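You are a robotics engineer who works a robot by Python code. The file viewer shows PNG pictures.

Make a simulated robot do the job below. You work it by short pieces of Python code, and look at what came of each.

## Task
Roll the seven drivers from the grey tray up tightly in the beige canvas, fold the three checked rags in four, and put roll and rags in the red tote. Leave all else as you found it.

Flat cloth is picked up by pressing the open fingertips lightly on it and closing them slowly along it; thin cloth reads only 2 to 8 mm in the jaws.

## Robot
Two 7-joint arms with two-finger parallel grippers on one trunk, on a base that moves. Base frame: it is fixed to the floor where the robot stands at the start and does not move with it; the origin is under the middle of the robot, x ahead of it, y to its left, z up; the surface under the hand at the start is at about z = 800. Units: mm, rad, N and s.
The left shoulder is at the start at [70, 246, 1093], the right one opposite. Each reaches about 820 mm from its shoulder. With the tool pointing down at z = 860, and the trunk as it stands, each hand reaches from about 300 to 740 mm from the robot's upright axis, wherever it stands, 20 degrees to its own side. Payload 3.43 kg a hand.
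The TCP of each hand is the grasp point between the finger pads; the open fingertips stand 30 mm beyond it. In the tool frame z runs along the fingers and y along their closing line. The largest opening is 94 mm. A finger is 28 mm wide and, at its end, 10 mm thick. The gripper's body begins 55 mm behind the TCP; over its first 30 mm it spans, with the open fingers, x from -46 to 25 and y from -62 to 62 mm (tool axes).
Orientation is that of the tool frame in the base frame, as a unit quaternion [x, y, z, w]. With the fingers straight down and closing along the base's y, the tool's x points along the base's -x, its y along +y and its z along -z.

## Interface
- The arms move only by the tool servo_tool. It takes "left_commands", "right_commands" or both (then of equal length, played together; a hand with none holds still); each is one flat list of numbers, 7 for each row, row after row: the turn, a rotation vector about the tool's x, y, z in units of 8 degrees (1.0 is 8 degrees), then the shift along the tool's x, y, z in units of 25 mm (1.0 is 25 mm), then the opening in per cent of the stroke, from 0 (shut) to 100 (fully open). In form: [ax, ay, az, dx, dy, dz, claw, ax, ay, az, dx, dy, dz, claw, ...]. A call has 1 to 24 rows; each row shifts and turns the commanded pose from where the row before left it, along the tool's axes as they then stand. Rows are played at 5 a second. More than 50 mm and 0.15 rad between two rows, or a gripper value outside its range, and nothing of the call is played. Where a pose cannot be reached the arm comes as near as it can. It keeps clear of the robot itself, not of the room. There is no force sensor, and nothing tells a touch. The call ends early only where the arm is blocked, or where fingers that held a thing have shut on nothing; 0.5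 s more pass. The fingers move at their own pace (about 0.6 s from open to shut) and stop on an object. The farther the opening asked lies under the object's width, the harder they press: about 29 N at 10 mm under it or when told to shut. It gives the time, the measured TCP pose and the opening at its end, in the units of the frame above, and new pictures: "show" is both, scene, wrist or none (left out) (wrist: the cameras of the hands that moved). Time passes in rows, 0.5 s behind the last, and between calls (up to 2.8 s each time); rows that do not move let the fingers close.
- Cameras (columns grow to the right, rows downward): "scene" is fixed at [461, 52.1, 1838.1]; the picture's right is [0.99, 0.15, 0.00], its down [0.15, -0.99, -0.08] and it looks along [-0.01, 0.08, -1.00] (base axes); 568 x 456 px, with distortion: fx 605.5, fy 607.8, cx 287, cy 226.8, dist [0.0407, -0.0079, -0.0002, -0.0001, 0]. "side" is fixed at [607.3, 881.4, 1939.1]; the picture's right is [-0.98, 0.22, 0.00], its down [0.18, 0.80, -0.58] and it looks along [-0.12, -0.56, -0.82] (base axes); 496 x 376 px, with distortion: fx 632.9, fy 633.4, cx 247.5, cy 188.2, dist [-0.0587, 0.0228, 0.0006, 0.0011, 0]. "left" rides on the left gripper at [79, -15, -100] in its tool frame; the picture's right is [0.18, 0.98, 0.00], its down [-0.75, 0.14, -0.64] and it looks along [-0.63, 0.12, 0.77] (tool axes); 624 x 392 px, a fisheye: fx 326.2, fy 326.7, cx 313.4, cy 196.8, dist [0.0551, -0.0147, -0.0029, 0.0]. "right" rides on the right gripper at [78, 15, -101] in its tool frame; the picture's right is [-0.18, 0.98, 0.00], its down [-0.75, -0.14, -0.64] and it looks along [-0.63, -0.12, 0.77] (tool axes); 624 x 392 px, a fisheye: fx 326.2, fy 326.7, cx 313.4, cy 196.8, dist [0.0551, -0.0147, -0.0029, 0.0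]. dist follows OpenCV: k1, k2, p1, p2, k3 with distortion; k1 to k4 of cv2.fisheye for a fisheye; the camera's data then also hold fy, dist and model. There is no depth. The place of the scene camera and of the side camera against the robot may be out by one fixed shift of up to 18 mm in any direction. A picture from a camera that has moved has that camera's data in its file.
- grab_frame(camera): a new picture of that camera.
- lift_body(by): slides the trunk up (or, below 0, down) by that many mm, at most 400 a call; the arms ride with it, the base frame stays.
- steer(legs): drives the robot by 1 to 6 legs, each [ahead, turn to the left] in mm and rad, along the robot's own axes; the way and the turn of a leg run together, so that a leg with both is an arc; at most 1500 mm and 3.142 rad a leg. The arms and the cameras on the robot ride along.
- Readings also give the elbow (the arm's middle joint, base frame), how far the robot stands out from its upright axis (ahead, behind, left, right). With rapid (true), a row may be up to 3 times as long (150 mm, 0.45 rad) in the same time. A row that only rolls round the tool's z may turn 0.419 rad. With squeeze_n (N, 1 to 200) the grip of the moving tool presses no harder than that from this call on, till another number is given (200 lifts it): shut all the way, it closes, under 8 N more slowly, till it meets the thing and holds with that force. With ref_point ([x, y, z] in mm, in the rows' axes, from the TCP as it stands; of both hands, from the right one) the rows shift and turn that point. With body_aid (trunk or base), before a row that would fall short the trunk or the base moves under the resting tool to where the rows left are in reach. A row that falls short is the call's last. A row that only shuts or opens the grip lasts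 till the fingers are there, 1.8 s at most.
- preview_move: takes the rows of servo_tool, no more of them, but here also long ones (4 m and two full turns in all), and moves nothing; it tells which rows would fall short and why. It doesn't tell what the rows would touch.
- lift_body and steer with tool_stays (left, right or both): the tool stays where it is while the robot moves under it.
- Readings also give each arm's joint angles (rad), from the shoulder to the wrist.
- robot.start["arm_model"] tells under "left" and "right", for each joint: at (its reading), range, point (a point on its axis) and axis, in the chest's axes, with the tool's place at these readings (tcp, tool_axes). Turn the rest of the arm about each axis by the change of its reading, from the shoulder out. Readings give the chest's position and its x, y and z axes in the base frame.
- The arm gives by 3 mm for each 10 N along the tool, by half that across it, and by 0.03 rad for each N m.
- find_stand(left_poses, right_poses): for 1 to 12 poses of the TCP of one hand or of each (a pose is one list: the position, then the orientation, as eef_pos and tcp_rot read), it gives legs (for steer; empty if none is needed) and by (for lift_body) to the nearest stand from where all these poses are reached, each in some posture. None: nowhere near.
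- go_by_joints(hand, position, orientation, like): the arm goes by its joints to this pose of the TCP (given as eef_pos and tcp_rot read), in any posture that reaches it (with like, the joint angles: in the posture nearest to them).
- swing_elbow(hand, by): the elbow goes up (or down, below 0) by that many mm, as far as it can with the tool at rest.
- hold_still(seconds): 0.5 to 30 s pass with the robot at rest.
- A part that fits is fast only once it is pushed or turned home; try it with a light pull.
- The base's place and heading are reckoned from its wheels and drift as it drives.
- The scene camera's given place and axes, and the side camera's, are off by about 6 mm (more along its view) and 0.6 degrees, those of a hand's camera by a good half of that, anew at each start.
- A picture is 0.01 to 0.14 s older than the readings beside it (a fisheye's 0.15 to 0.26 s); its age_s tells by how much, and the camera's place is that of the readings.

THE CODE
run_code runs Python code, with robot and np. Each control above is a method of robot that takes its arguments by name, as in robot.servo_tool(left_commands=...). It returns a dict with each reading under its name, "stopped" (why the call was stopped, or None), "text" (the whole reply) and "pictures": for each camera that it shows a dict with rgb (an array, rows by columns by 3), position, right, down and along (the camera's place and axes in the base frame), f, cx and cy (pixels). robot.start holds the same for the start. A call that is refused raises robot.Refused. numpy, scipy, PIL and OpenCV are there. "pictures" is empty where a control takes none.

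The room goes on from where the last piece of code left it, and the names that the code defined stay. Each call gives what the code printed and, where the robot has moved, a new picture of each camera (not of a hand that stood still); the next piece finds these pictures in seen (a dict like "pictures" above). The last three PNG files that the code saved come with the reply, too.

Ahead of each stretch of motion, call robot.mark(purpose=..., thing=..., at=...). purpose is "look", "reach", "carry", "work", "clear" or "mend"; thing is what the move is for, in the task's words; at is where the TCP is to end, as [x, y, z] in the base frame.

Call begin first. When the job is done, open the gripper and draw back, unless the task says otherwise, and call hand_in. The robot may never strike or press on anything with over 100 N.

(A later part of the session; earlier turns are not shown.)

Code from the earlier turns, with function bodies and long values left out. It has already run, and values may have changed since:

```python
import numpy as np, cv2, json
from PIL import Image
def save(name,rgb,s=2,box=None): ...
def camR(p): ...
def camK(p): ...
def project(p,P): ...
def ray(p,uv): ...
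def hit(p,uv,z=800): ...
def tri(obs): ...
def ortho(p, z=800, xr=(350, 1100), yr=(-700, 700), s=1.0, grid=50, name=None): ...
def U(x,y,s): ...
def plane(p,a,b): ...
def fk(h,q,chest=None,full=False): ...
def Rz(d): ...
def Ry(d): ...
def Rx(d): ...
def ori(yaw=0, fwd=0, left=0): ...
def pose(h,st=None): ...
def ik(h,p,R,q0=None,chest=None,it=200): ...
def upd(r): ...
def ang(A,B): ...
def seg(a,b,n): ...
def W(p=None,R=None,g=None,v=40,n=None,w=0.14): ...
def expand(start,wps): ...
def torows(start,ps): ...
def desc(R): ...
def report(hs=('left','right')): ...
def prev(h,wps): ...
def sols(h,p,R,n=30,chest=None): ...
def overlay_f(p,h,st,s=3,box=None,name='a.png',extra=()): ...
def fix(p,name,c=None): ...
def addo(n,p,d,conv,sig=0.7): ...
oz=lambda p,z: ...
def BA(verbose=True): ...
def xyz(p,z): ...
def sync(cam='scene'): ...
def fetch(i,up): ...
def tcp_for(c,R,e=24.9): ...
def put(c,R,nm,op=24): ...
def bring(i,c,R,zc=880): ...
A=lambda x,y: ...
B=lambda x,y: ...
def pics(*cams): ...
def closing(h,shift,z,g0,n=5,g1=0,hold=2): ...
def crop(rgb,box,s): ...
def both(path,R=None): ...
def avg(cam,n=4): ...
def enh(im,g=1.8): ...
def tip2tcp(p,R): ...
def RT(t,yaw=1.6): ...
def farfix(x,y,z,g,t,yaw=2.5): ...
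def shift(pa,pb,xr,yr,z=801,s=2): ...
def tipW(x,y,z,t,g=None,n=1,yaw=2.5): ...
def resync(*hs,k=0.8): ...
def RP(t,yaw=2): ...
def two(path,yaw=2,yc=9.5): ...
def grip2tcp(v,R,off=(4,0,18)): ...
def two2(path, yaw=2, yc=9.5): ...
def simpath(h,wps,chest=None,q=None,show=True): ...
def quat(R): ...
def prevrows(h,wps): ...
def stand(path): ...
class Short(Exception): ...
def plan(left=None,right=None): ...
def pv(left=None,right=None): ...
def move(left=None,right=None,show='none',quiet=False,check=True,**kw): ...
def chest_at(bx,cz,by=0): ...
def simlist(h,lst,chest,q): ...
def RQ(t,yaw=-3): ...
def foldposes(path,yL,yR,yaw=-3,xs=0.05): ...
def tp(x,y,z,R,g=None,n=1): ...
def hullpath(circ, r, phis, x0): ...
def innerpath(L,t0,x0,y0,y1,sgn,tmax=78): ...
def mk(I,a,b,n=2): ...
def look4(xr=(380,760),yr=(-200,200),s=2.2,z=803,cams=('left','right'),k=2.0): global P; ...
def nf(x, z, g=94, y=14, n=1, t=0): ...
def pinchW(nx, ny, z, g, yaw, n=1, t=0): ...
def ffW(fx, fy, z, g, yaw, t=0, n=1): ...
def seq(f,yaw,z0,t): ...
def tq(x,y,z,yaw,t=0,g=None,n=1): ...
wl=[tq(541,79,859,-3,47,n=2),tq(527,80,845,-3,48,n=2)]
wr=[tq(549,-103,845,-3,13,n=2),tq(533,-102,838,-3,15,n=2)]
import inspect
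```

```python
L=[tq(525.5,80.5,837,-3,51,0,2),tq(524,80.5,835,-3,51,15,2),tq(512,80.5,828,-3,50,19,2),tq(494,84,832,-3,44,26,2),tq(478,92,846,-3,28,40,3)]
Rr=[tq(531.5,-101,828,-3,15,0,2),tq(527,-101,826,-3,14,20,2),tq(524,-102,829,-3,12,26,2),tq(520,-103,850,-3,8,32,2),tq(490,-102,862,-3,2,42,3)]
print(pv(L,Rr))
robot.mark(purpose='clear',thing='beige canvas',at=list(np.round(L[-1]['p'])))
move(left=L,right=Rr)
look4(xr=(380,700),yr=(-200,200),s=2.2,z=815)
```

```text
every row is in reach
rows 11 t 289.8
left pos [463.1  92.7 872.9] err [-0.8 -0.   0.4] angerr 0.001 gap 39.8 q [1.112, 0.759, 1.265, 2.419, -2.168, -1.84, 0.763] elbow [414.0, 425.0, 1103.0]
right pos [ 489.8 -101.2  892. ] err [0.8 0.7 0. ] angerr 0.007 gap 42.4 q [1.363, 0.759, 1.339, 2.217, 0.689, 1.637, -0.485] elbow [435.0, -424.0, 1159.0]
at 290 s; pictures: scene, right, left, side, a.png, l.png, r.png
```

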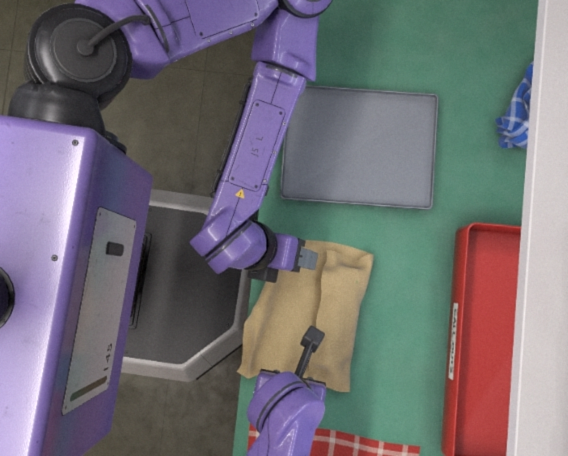

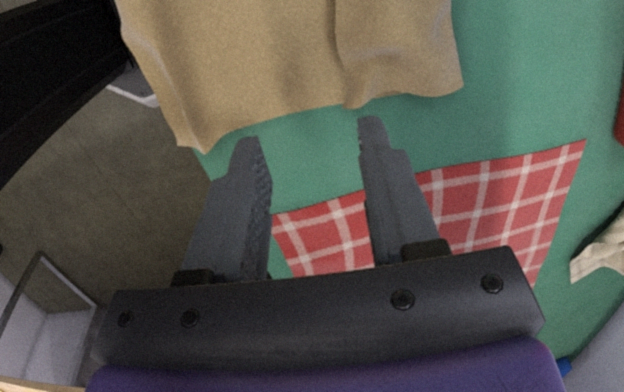

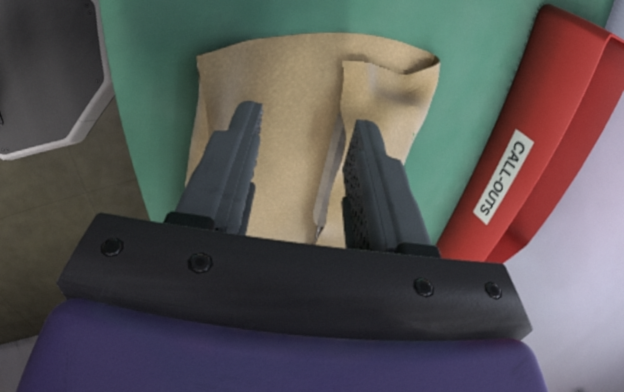

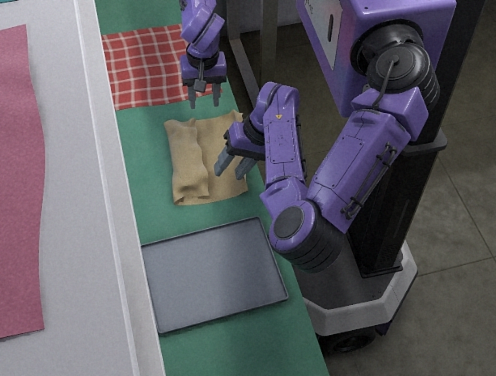

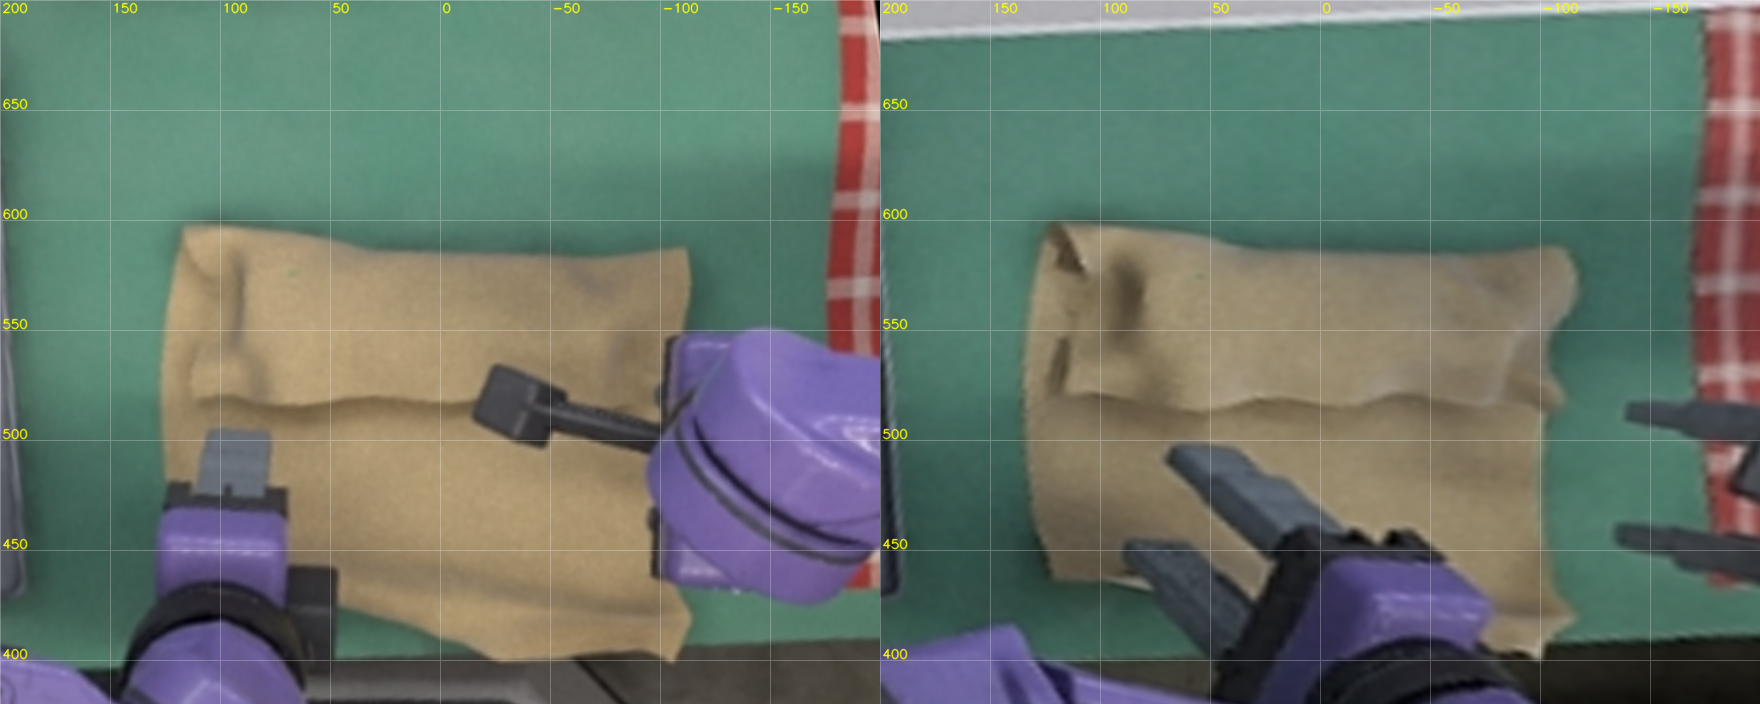

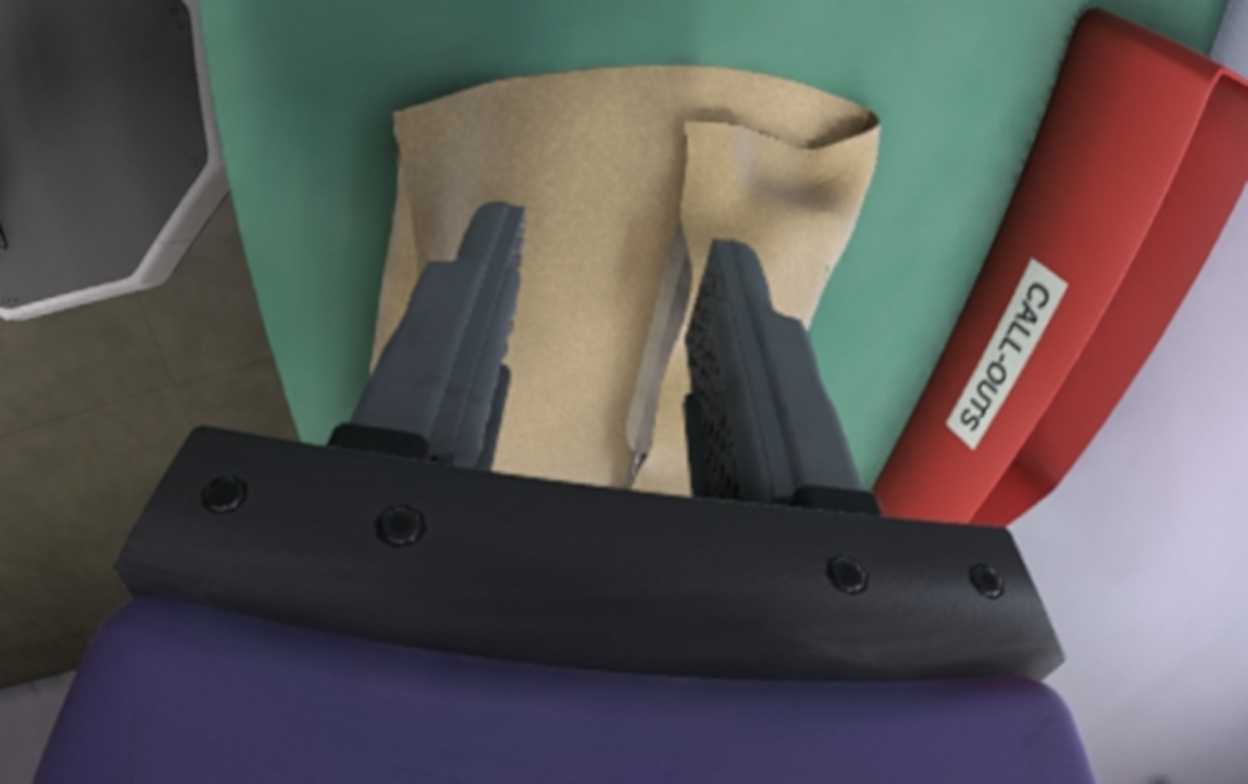

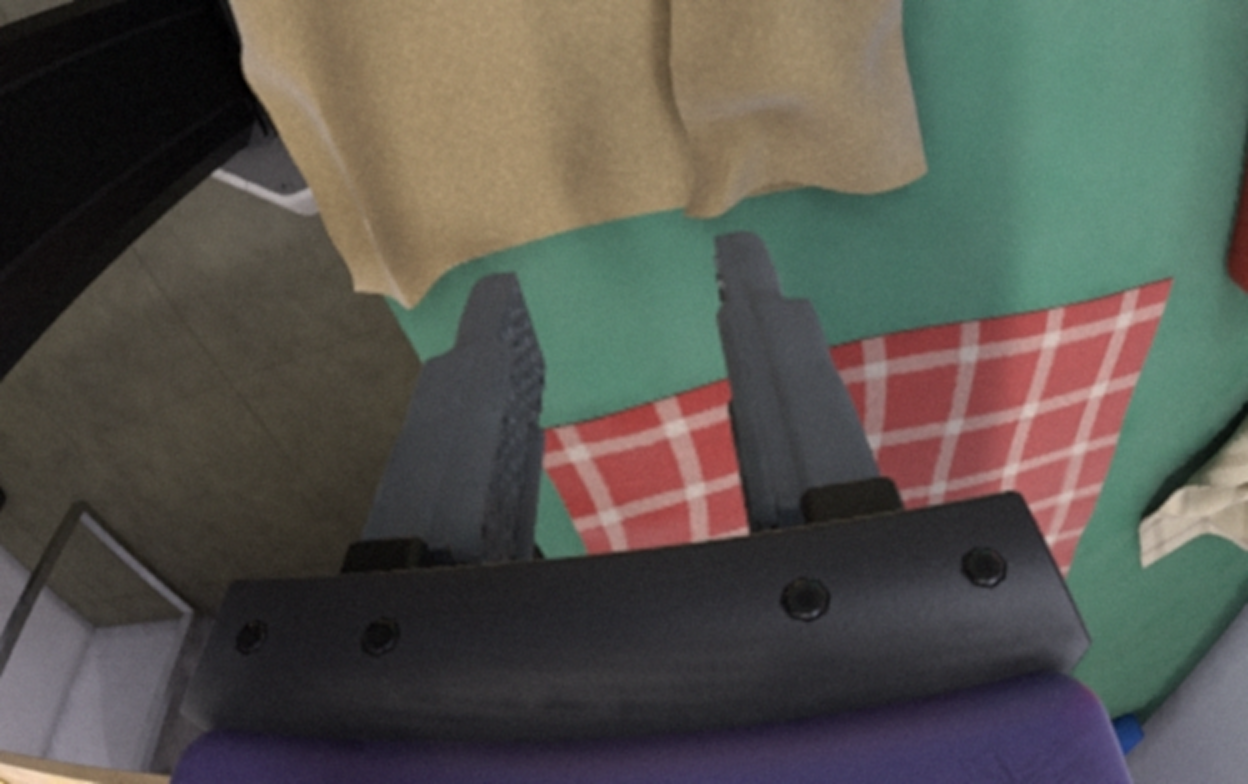

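```python
report()
P={c:avg(c,5) for c in ('scene','side','left','right')}
xr=(380,620);yr=(-150,160)
a=np.hstack([enh(ortho(P['scene'],805,xr,yr,3,grid=25),2.2),enh(ortho(P['side'],805,xr,yr,3,grid=25),2.2)])
b=np.hstack([enh(ortho(P['left'],805,xr,yr,3,grid=25),2.2),enh(ortho(P['right'],805,xr,yr,3,grid=25),2.2)])
Image.fromarray(np.vstack([a,b])).save('a.png')
save('l.png',enh(P['left']['rgb'],2.5),5,(160,20,300,240))
save('s.png',enh(P['side']['rgb'],2.5),9,(155,100,265,215))
```

```text
left pos [463.1  92.7 872.9] err [-0.8 -0.   0.4] angerr 0.001 gap 39.8 q [1.112, 0.759, 1.265, 2.419, -2.168, -1.84, 0.763] elbow [414.0, 425.0, 1103.0]
right pos [ 489.8 -101.2  892. ] err [0.8 0.7 0. ] angerr 0.007 gap 42.4 q [1.363, 0.759, 1.339, 2.217, 0.689, 1.637, -0.485] elbow [435.0, -424.0, 1159.0]
at 290 s; pictures: a.png, l.png, s.png
```

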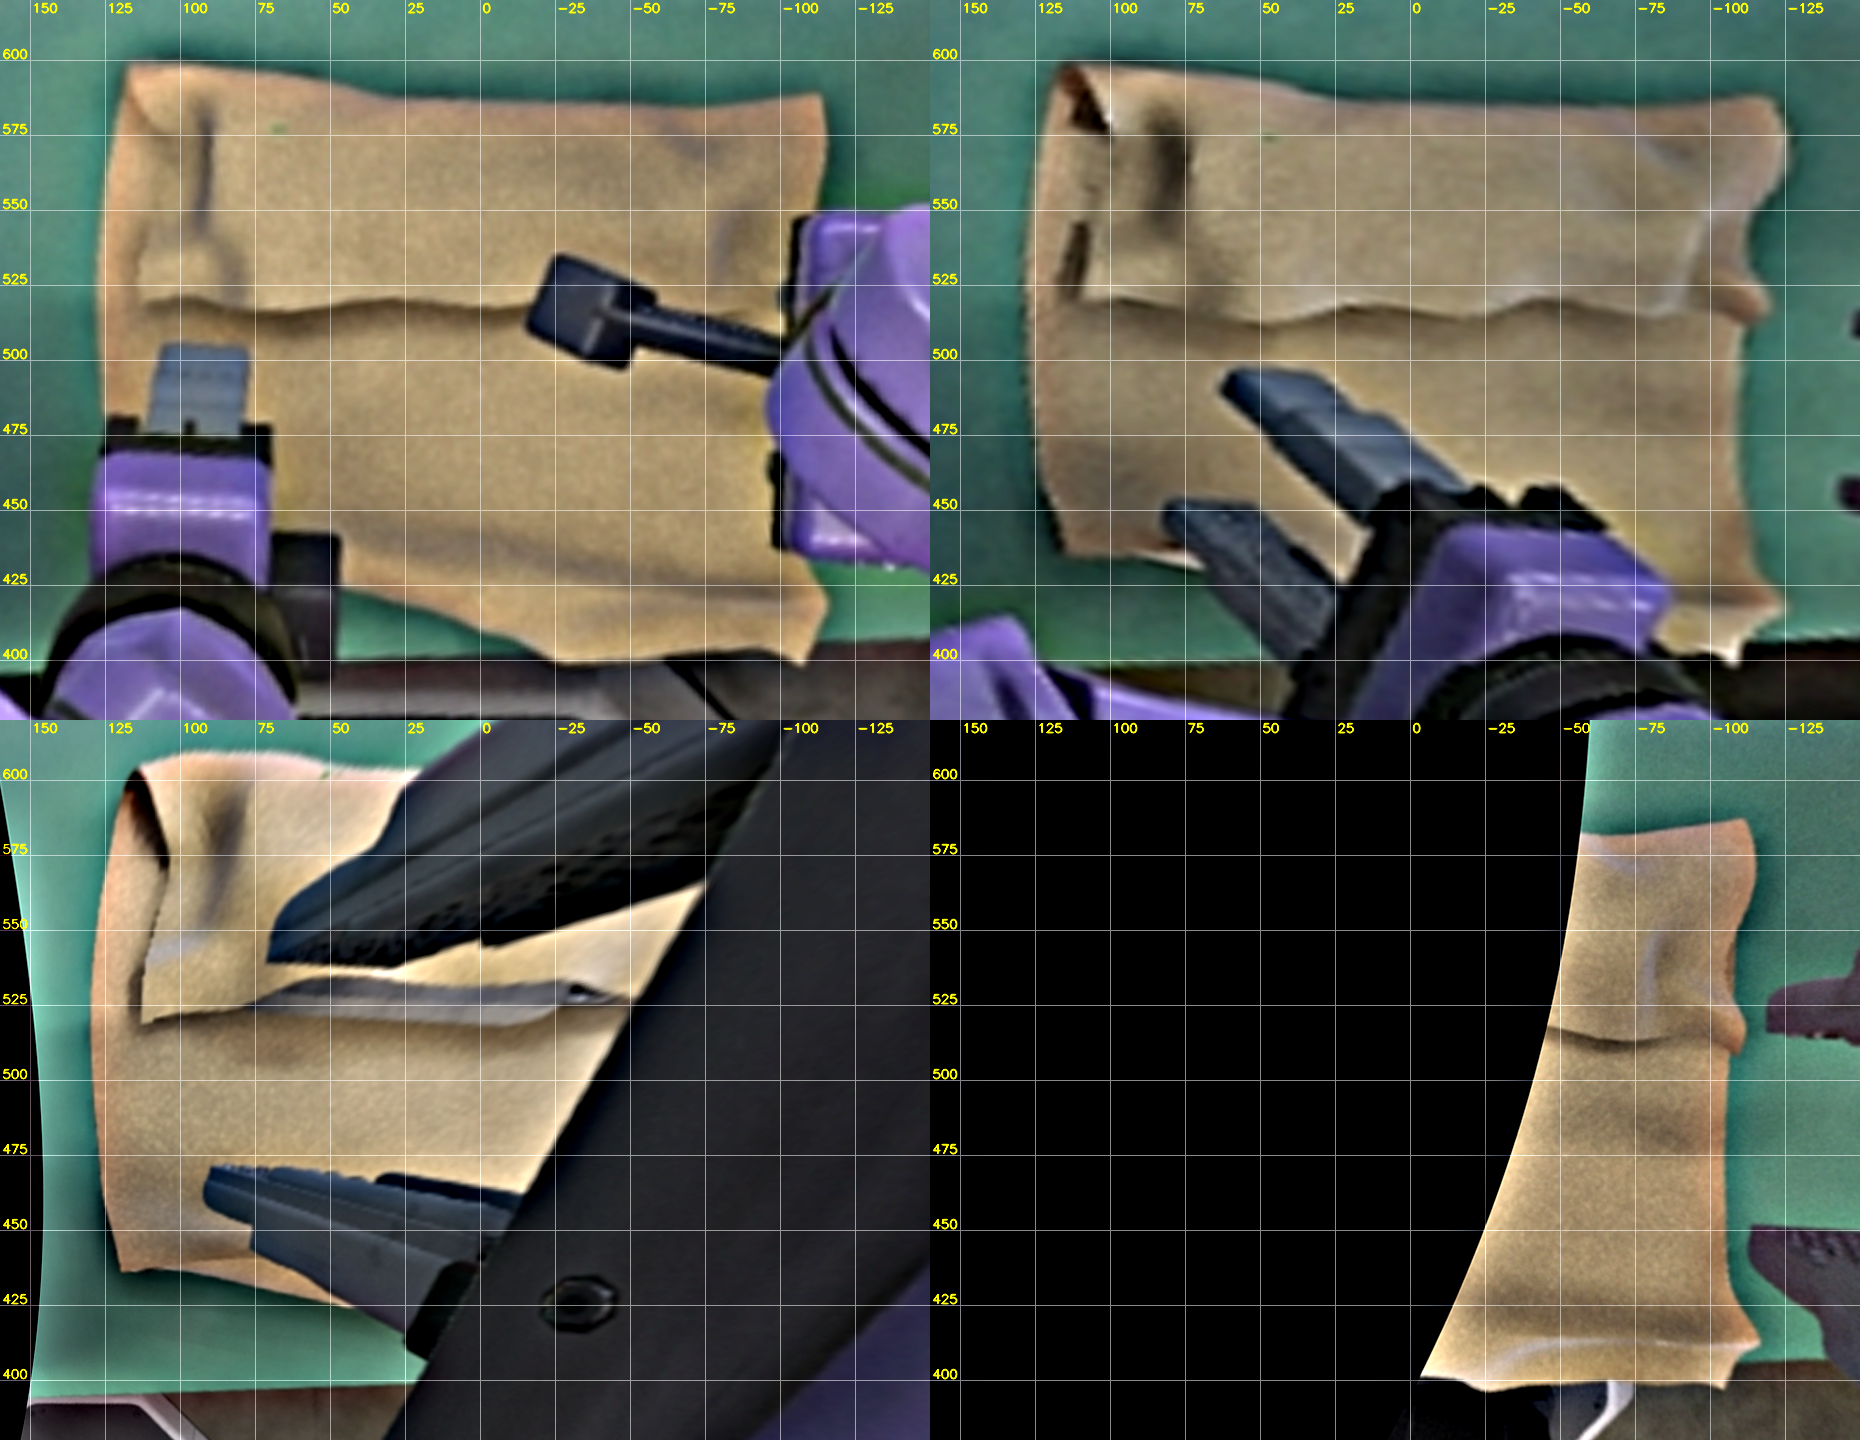

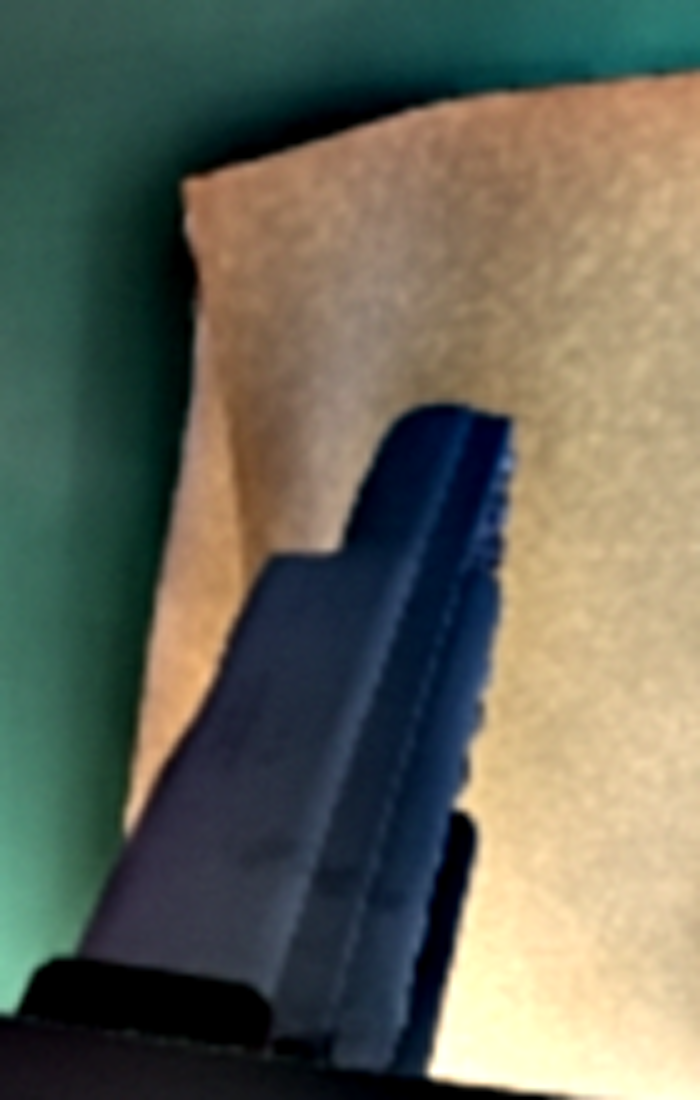

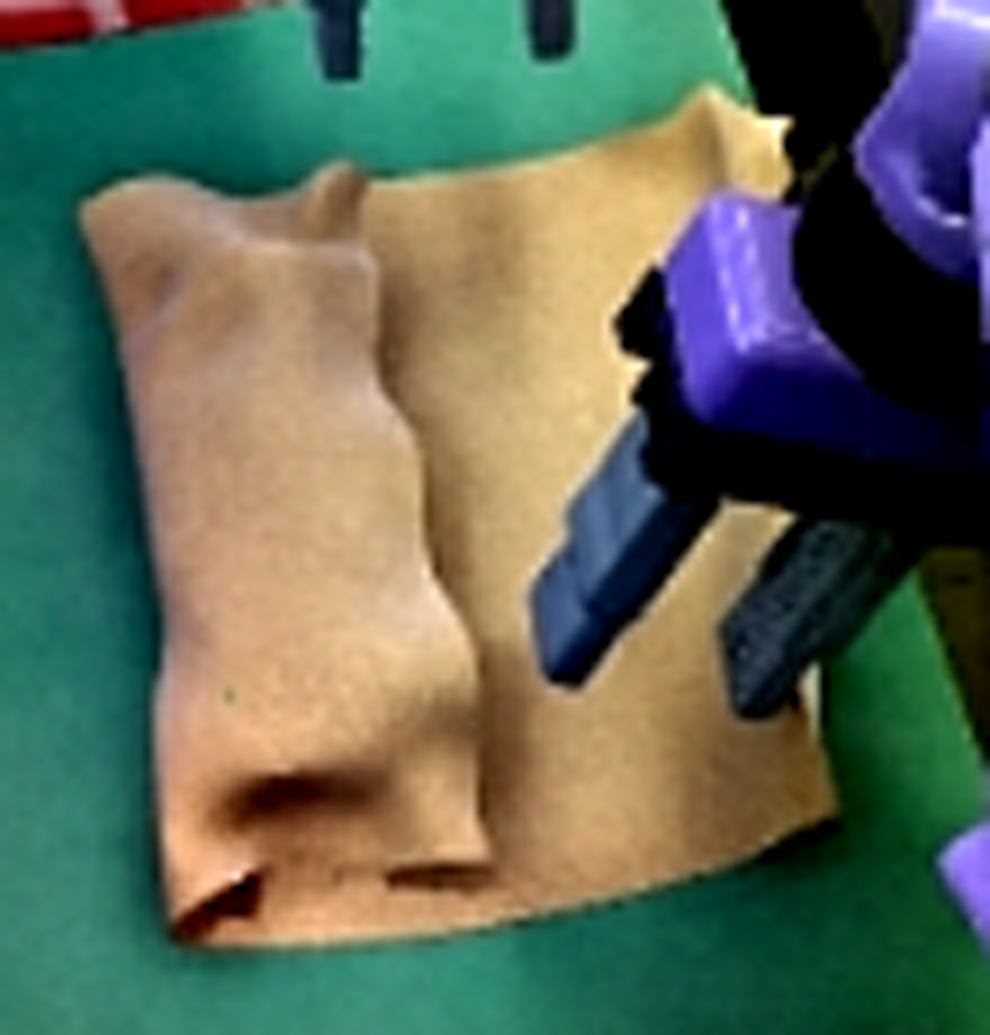

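```python
print('left crest',tri([(P['side'],(247.4,190.8)),(P['left'],(196.5,55.5))]))
print('right crest',tri([(P['side'],(233.2,109.3)),(P['right'],(203.8,152.2))]))
print('right corner',tri([(P['side'],(242.2,112.8)),(P['right'],(177,145))]))
print('inner corner L',tri([(P['side'],(209,195.3)),(P['left'],(343,61))]))
for z in (805,810,815,820): print(z,hit(P['side'],(247.4,190.8),z),hit(P['left'],(196.5,55.5),z),hit(P['side'],(233.2,109.3),z),hit(P['right'],(203.8,152.2),z))
print(robot.start['arm_model']['left'])
```

```text
left crest (array([436.3833565 , 120.54227607, 809.46429271]), [1.0, 1.0])
right crest (array([ 421.13180212, -106.83967865,  823.05386203]), [0.8, 0.8])
right corner (array([ 400.3632578 , -101.95486396,  811.26993088]), [0.5, 0.5])
inner corner L (array([520.11992369, 111.7041137 , 805.52374159]), [1.1, 1.1])
805 [436.34553816 116.68740871 805.        ] [436.39078542 119.81747258 805.        ] [ 417.52931463 -123.77935786  805.        ] [ 412.8359152  -115.13122922  805.        ]
810 [437.10389909 120.09565215 810.        ] [435.5570515  121.41394734 810.        ] [ 418.37070968 -119.30995844  810.        ] [ 415.33043193 -112.66207113  810.        ]
815 [437.86226001 123.50389559 815.        ] [434.72331758 123.0104221  815.        ] [ 419.21210473 -114.84055903  815.        ] [ 417.82494866 -110.19291305  815.        ]
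820 [438.62062094 126.91213903 820.        ] [433.88958366 124.60689686 820.        ] [ 420.05349979 -110.37115961  820.        ] [ 420.3194654  -107.72375496  820.        ]
{'at': [2.64836, 1.43571, 0.85416, 1.90869, -0.44558, -2.37312, 1.34792], 'range': [[-1.15192, 2.96706], [-0.40143, 2.56563], [-2.56563, 2.56563], [0.03491, 2.51327], [-2.86234, 2.86234], [-2.86234, 2.86234], [-3.00197, 3.00197]], 'point': [[69.9, 176.8, 0.1], [69.9, 246.0, 0.1], [75.4, 332.1, 10.4], [116.0, 529.9, 44.8], [218.8, 511.2, 82.4], [414.0, 414.7, 148.0], [414.1, 415.0, 93.0]], 'axis': [[0.0, -1.0, -0.0002], [-0.8809, -0.0001, 0.4733], [-0.0637, -0.9909, -0.1188], [0.3561, 0.0886, -0.9302], [-0.8584, 0.4243, -0.2882], [-0.8454, -0.1933, 0.4979], [-0.0016, -0.0049, 1.0]], 'slides': [False, False, False, False, False, False, False], 'tcp': [414.3, 415.7, -42.0], 'tool_axes': [[-1.0, 0.0006, -0.0015], [0.0006, 1.0, 0.0049], [0.0016, 0.0049, -1.0]]}
at 290 s; pictures: none, as the robot has not moved
```

```python
L=[tq(440,74,842,-3,0,44,5)]
Rr=[tq(424,-97,846,-3,0,44,5)]
print(pv(L,Rr))
print(pv(L+[tq(440,72,806,-3,0,44,3)],Rr+[tq(422,-97,808,-3,0,44,3)]))
```

```text
every row is in reach
every row is in reach
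at 290 s; pictures: scene, side
```

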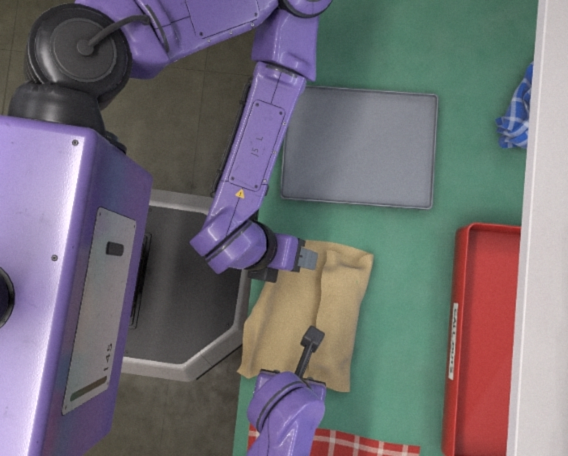

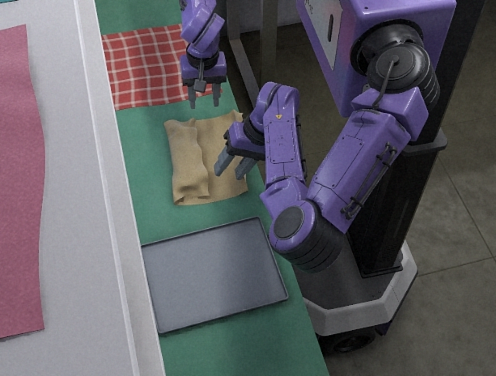

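```python
robot.mark(purpose='reach',thing='beige canvas',at=[440,72,836])
L=[tq(440,78,840,-3,0,44,5)]
move(left=L,right=Rr)
look4(xr=(380,620),yr=(-150,160),s=2.8,z=812)
```

```text
rows 5 t 291.5
left pos [439.5  77.8 870.7] err [-0.5 -0.2  0.7] angerr 0.003 gap 42.9 q [1.148, 0.696, 1.421, 2.265, -1.546, -1.768, 0.543] elbow [430.0, 410.0, 1110.0]
right pos [424.8 -96.  875.7] err [ 0.8  1.  -0.3] angerr 0.009 gap 42.4 q [1.304, 0.75, 1.267, 2.351, 0.581, 1.646, -0.328] elbow [432.0, -423.0, 1144.0]
at 291 s; pictures: scene, right, left, side, a.png, l.png, r.png
```

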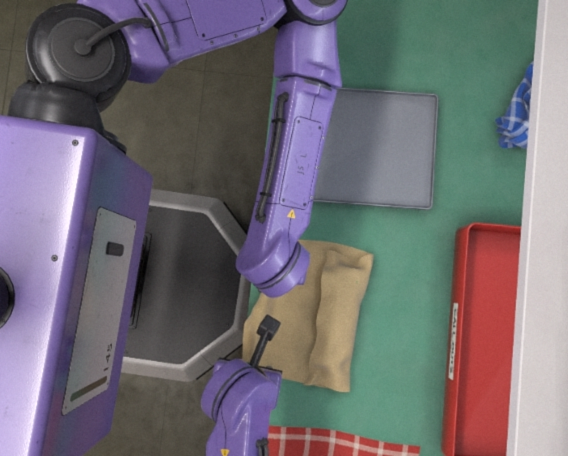

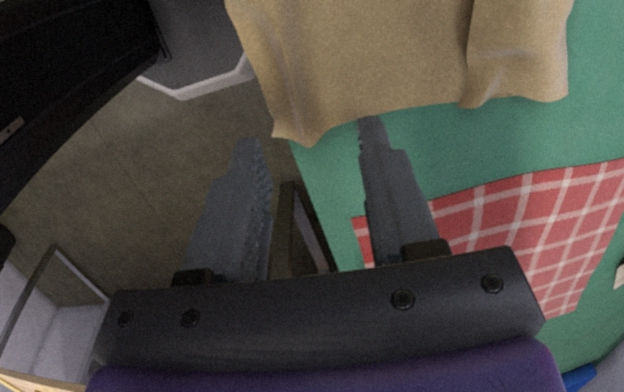

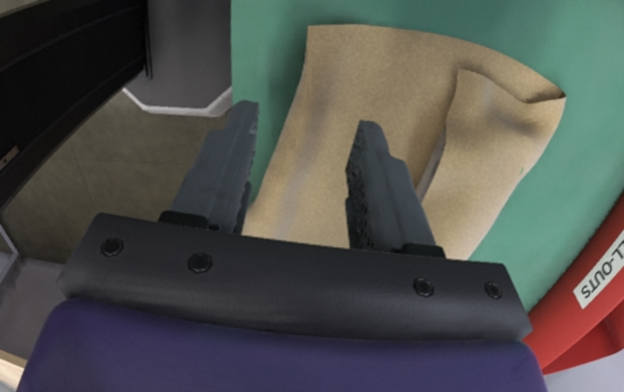

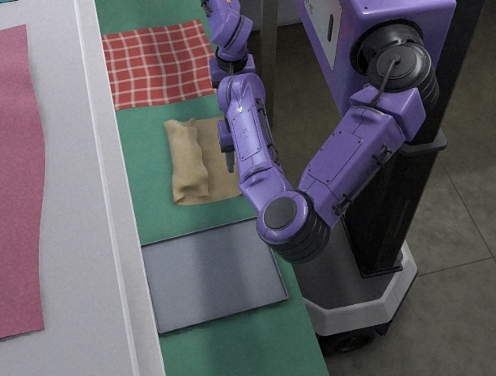

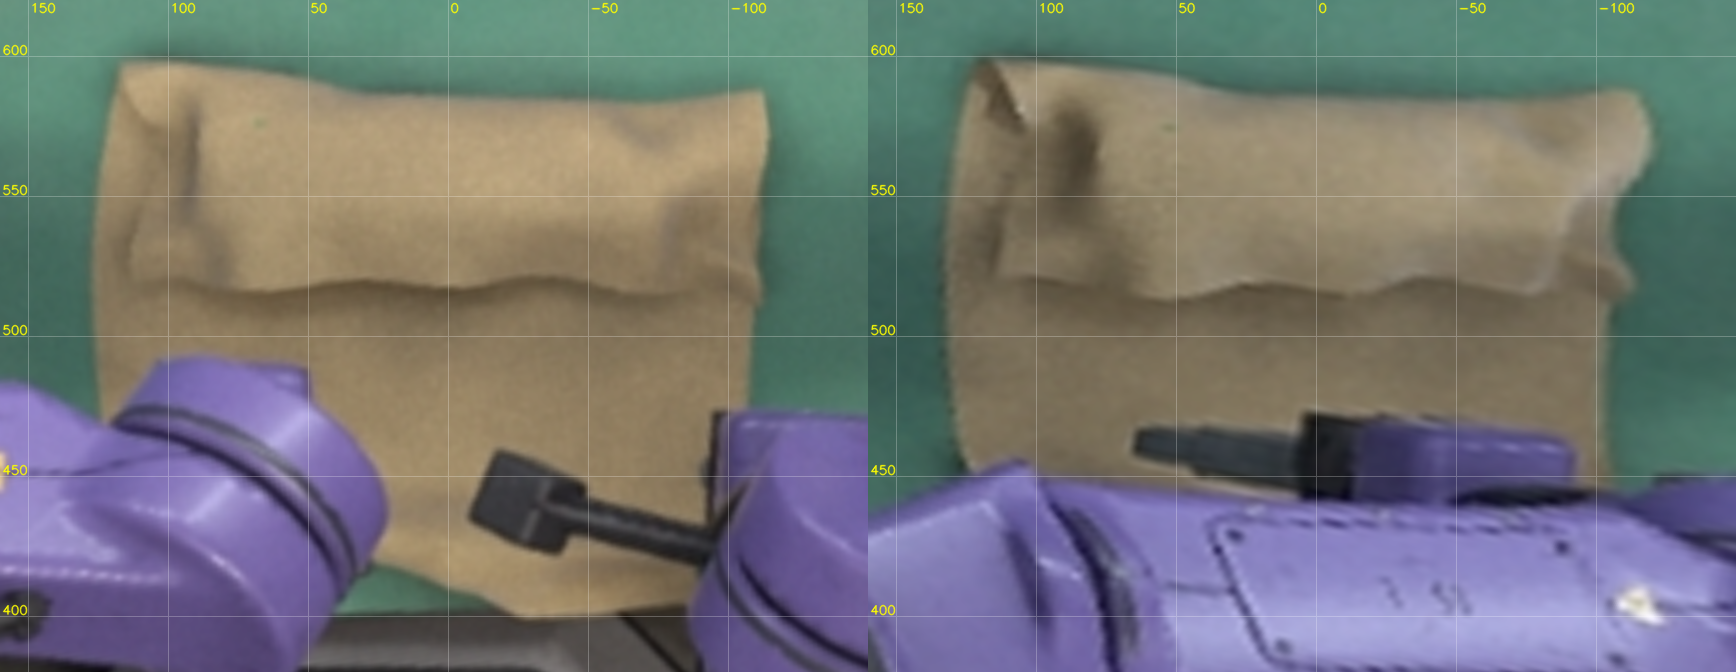

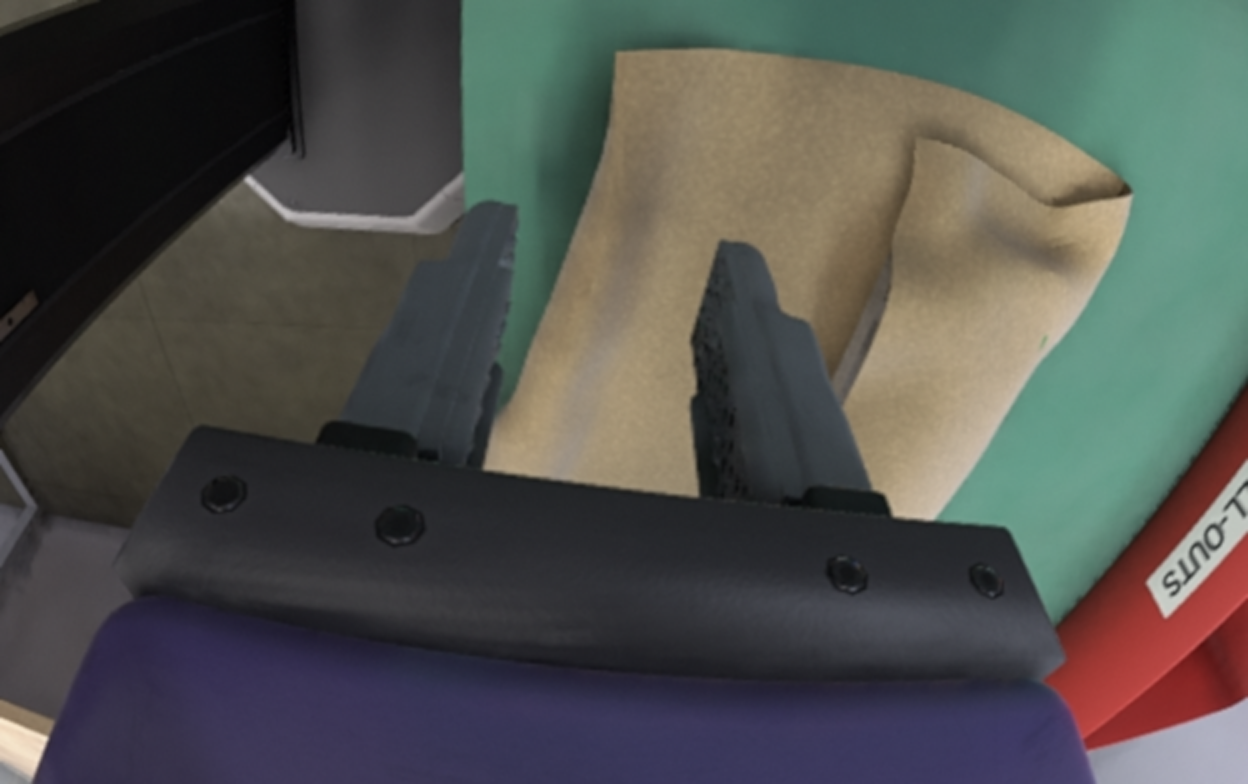

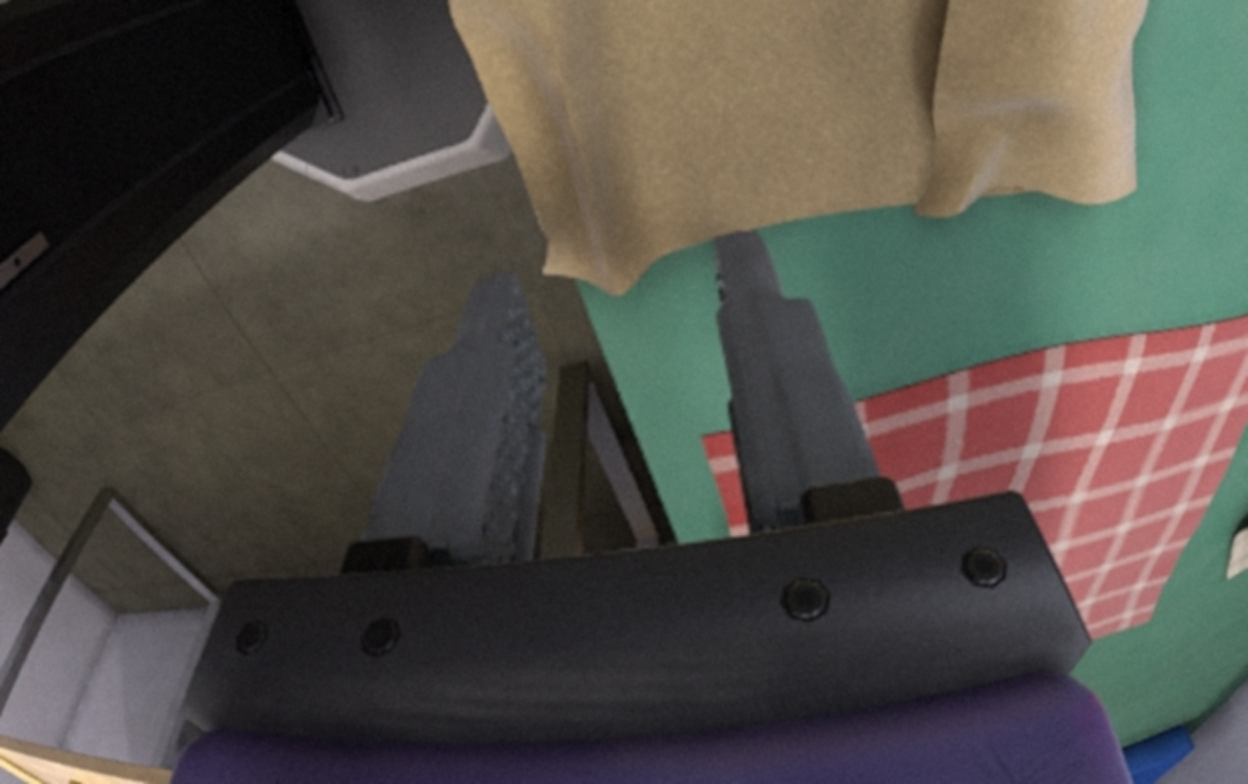

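```python
def tent(fx,fy,z,g0,yaw=-3,t=0,n=8):
    w=[ffW(fx,fy,z+8,g0,yaw,t,2),ffW(fx,fy,z,g0,yaw,t,1)]
    for g in np.linspace(g0,0,n+1)[1:]: w.append(ffW(fx,fy,z,g,yaw,t))
    return w+[W(n=1)]
L=tent(456,75,804.5,46);Rr=tent(440,-97,805,50)
move(left=L,right=Rr)
look4(xr=(380,620),yr=(-150,160),s=2.8,z=812)
```

```text
rows 12 t 294.4
left pos [455.2  75.8 839.1] err [-0.8  0.8  4.6] angerr 0.005 gap 2.2 q [1.107, 0.665, 1.401, 2.15, -1.614, -1.696, 0.456] elbow [429.0, 402.0, 1098.0]
right pos [440.2 -95.7 834.7] err [ 0.2  1.3 -0.3] angerr 0.009 gap 2.4 q [1.248, 0.717, 1.225, 2.224, 0.56, 1.55, -0.339] elbow [433.0, -415.0, 1128.0]
at 294 s; pictures: scene, right, left, side, a.png, l.png, r.png
```

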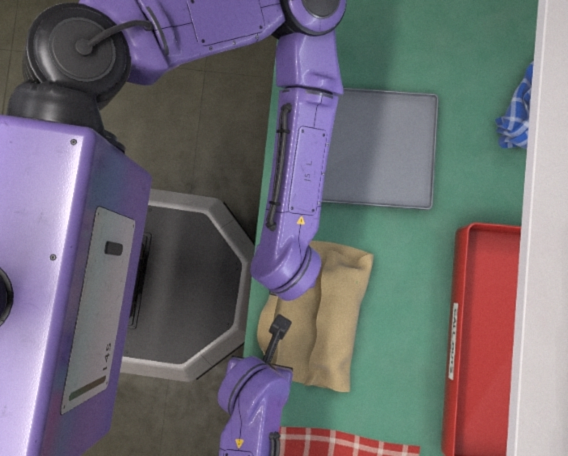

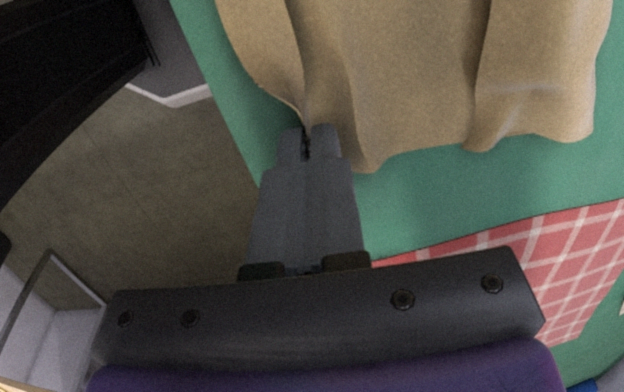

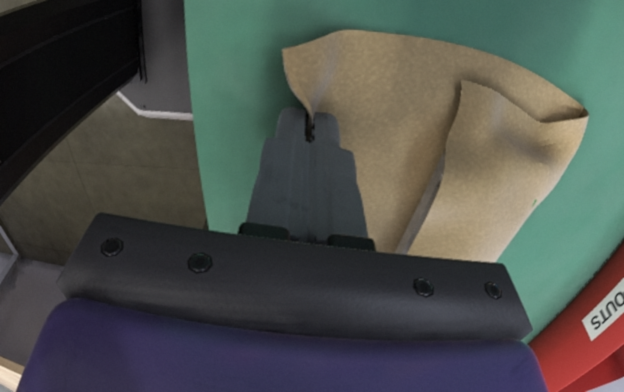

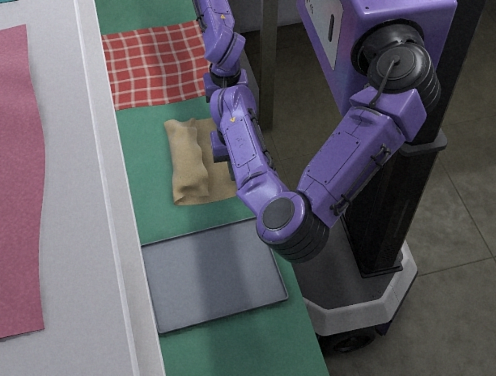

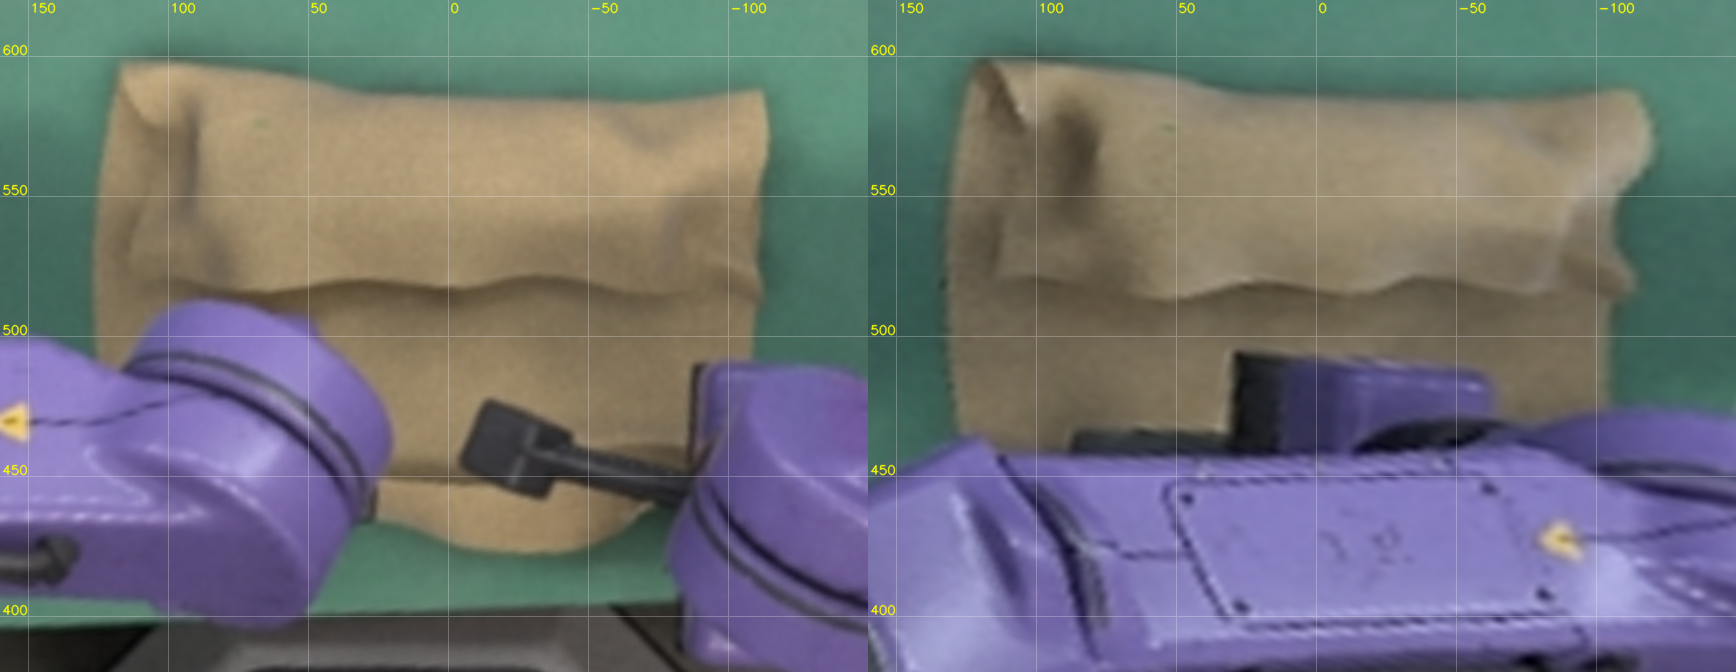

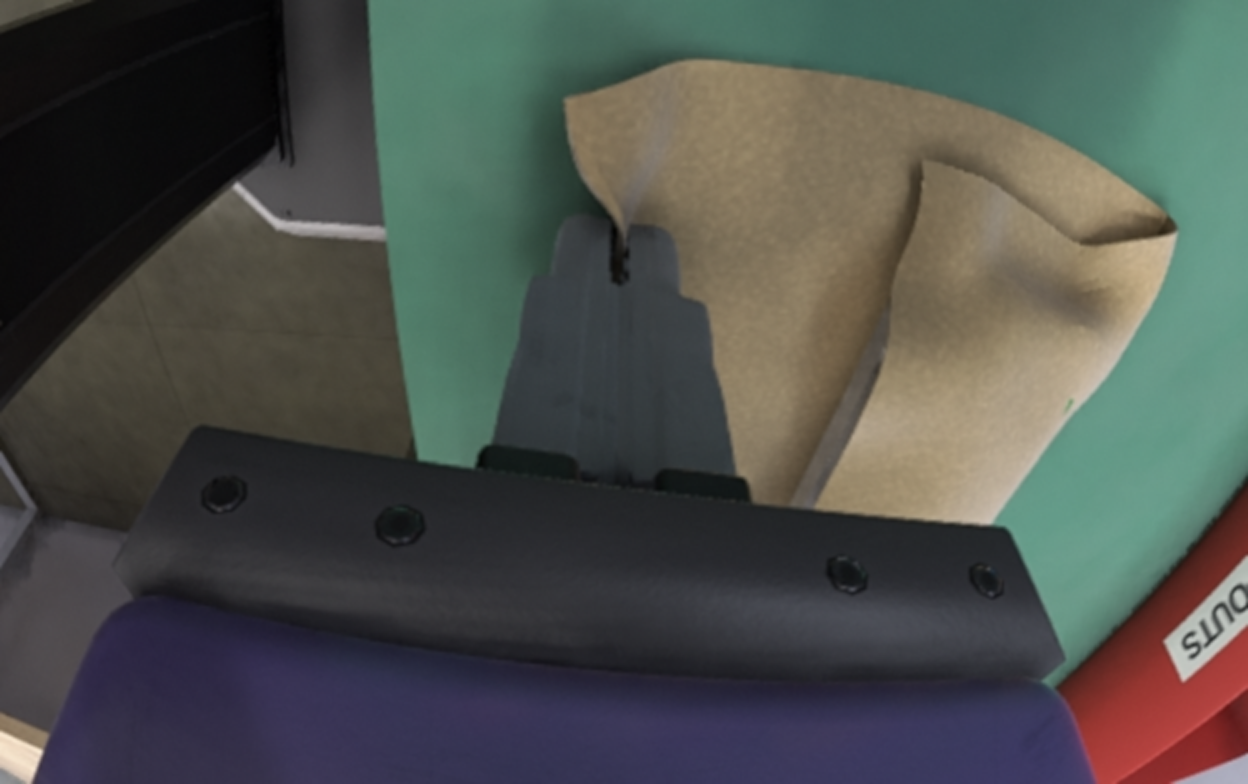

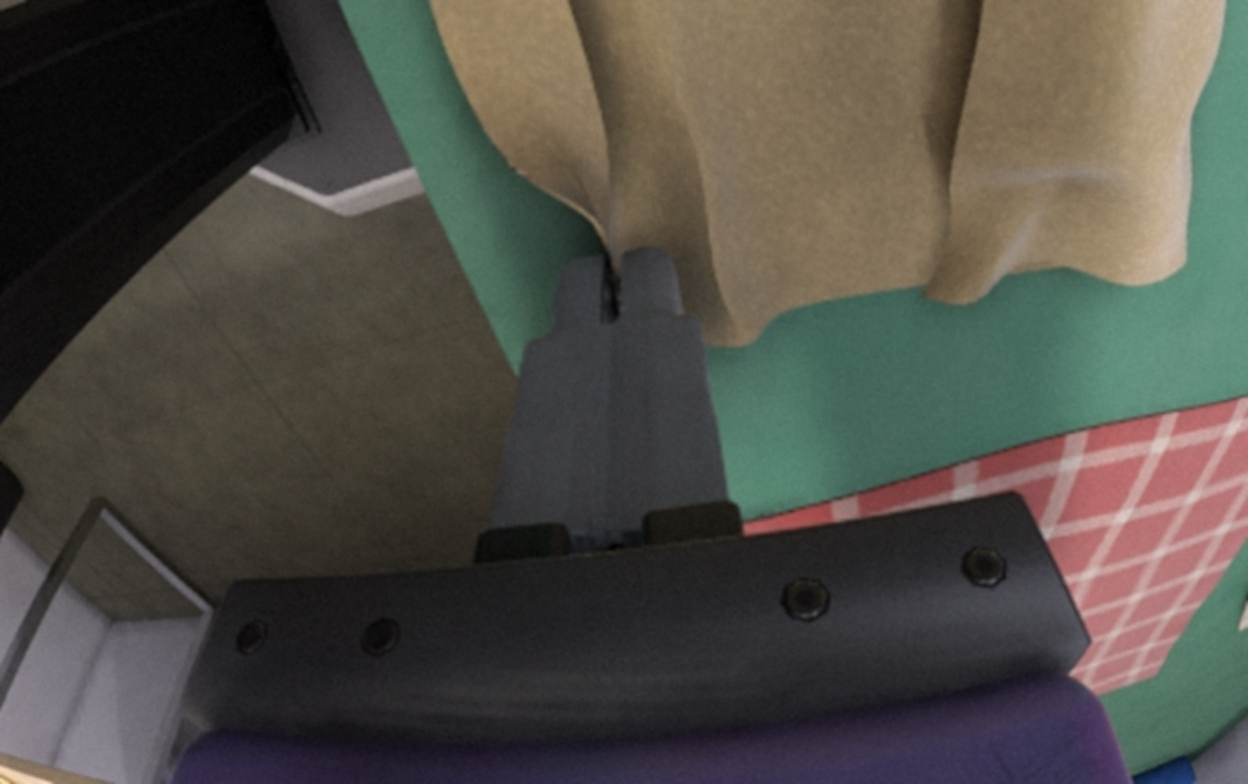

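```python
def fwdpath(L,xw,phis,slack,r=10.7):
    circ=[np.array(c,float) for c in [(0,809.5),(8.3,823.5),(40.5,823.5),(49,809.5)]]
    angs=[120,180,240];out=[]
    for ph,sl in zip(phis,slack):
        i=sum(ph>a for a in angs);w=r*np.radians(ph)+sum(np.linalg.norm(circ[k+1]-circ[k]) for k in range(i))
        a=np.radians(ph);T=circ[i]+r*np.array([-np.sin(a),-np.cos(a)])+[xw,0]
        out.append(T+(L-sl-w)*np.array([-np.cos(a),np.sin(a)]))
    return out
phis=[14,28,43,58,73,88,103,118,132,145,156]
slack=[3,5,6,6,6,6,5,5,4,4,3]
ts=[0,0,0,0,0,-3,-9,-16,-23,-30,-36]
GL=fwdpath(81,531,phis,slack);GR=fwdpath(87,522,phis,slack)
print(np.round(GL));print(np.round(GR))
L=[tq(g[0],75-0.3*k,g[1],-3,t,0,2 if k<1 else 1) for k,(g,t) in enumerate(zip(GL,ts))]
Rr=[tq(g[0],-97-0.25*k,g[1],-3,t,0,2 if k<1 else 1) for k,(g,t) in enumerate(zip(GR,ts))]
for w in L+Rr: w['n']=2
print(pv(L,Rr))
```

```text
[[455. 817.]
 [463. 833.]
 [475. 847.]
 [488. 858.]
 [503. 865.]
 [518. 868.]
 [533. 867.]
 [547. 862.]
 [555. 857.]
 [561. 852.]
 [565. 847.]]
[[440. 819.]
 [449. 836.]
 [461. 851.]
 [476. 863.]
 [492. 871.]
 [509. 874.]
 [526. 873.]
 [541. 867.]
 [551. 862.]
 [557. 855.]
 [561. 849.]]
every row is in reach
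at 294 s; pictures: scene, side
```

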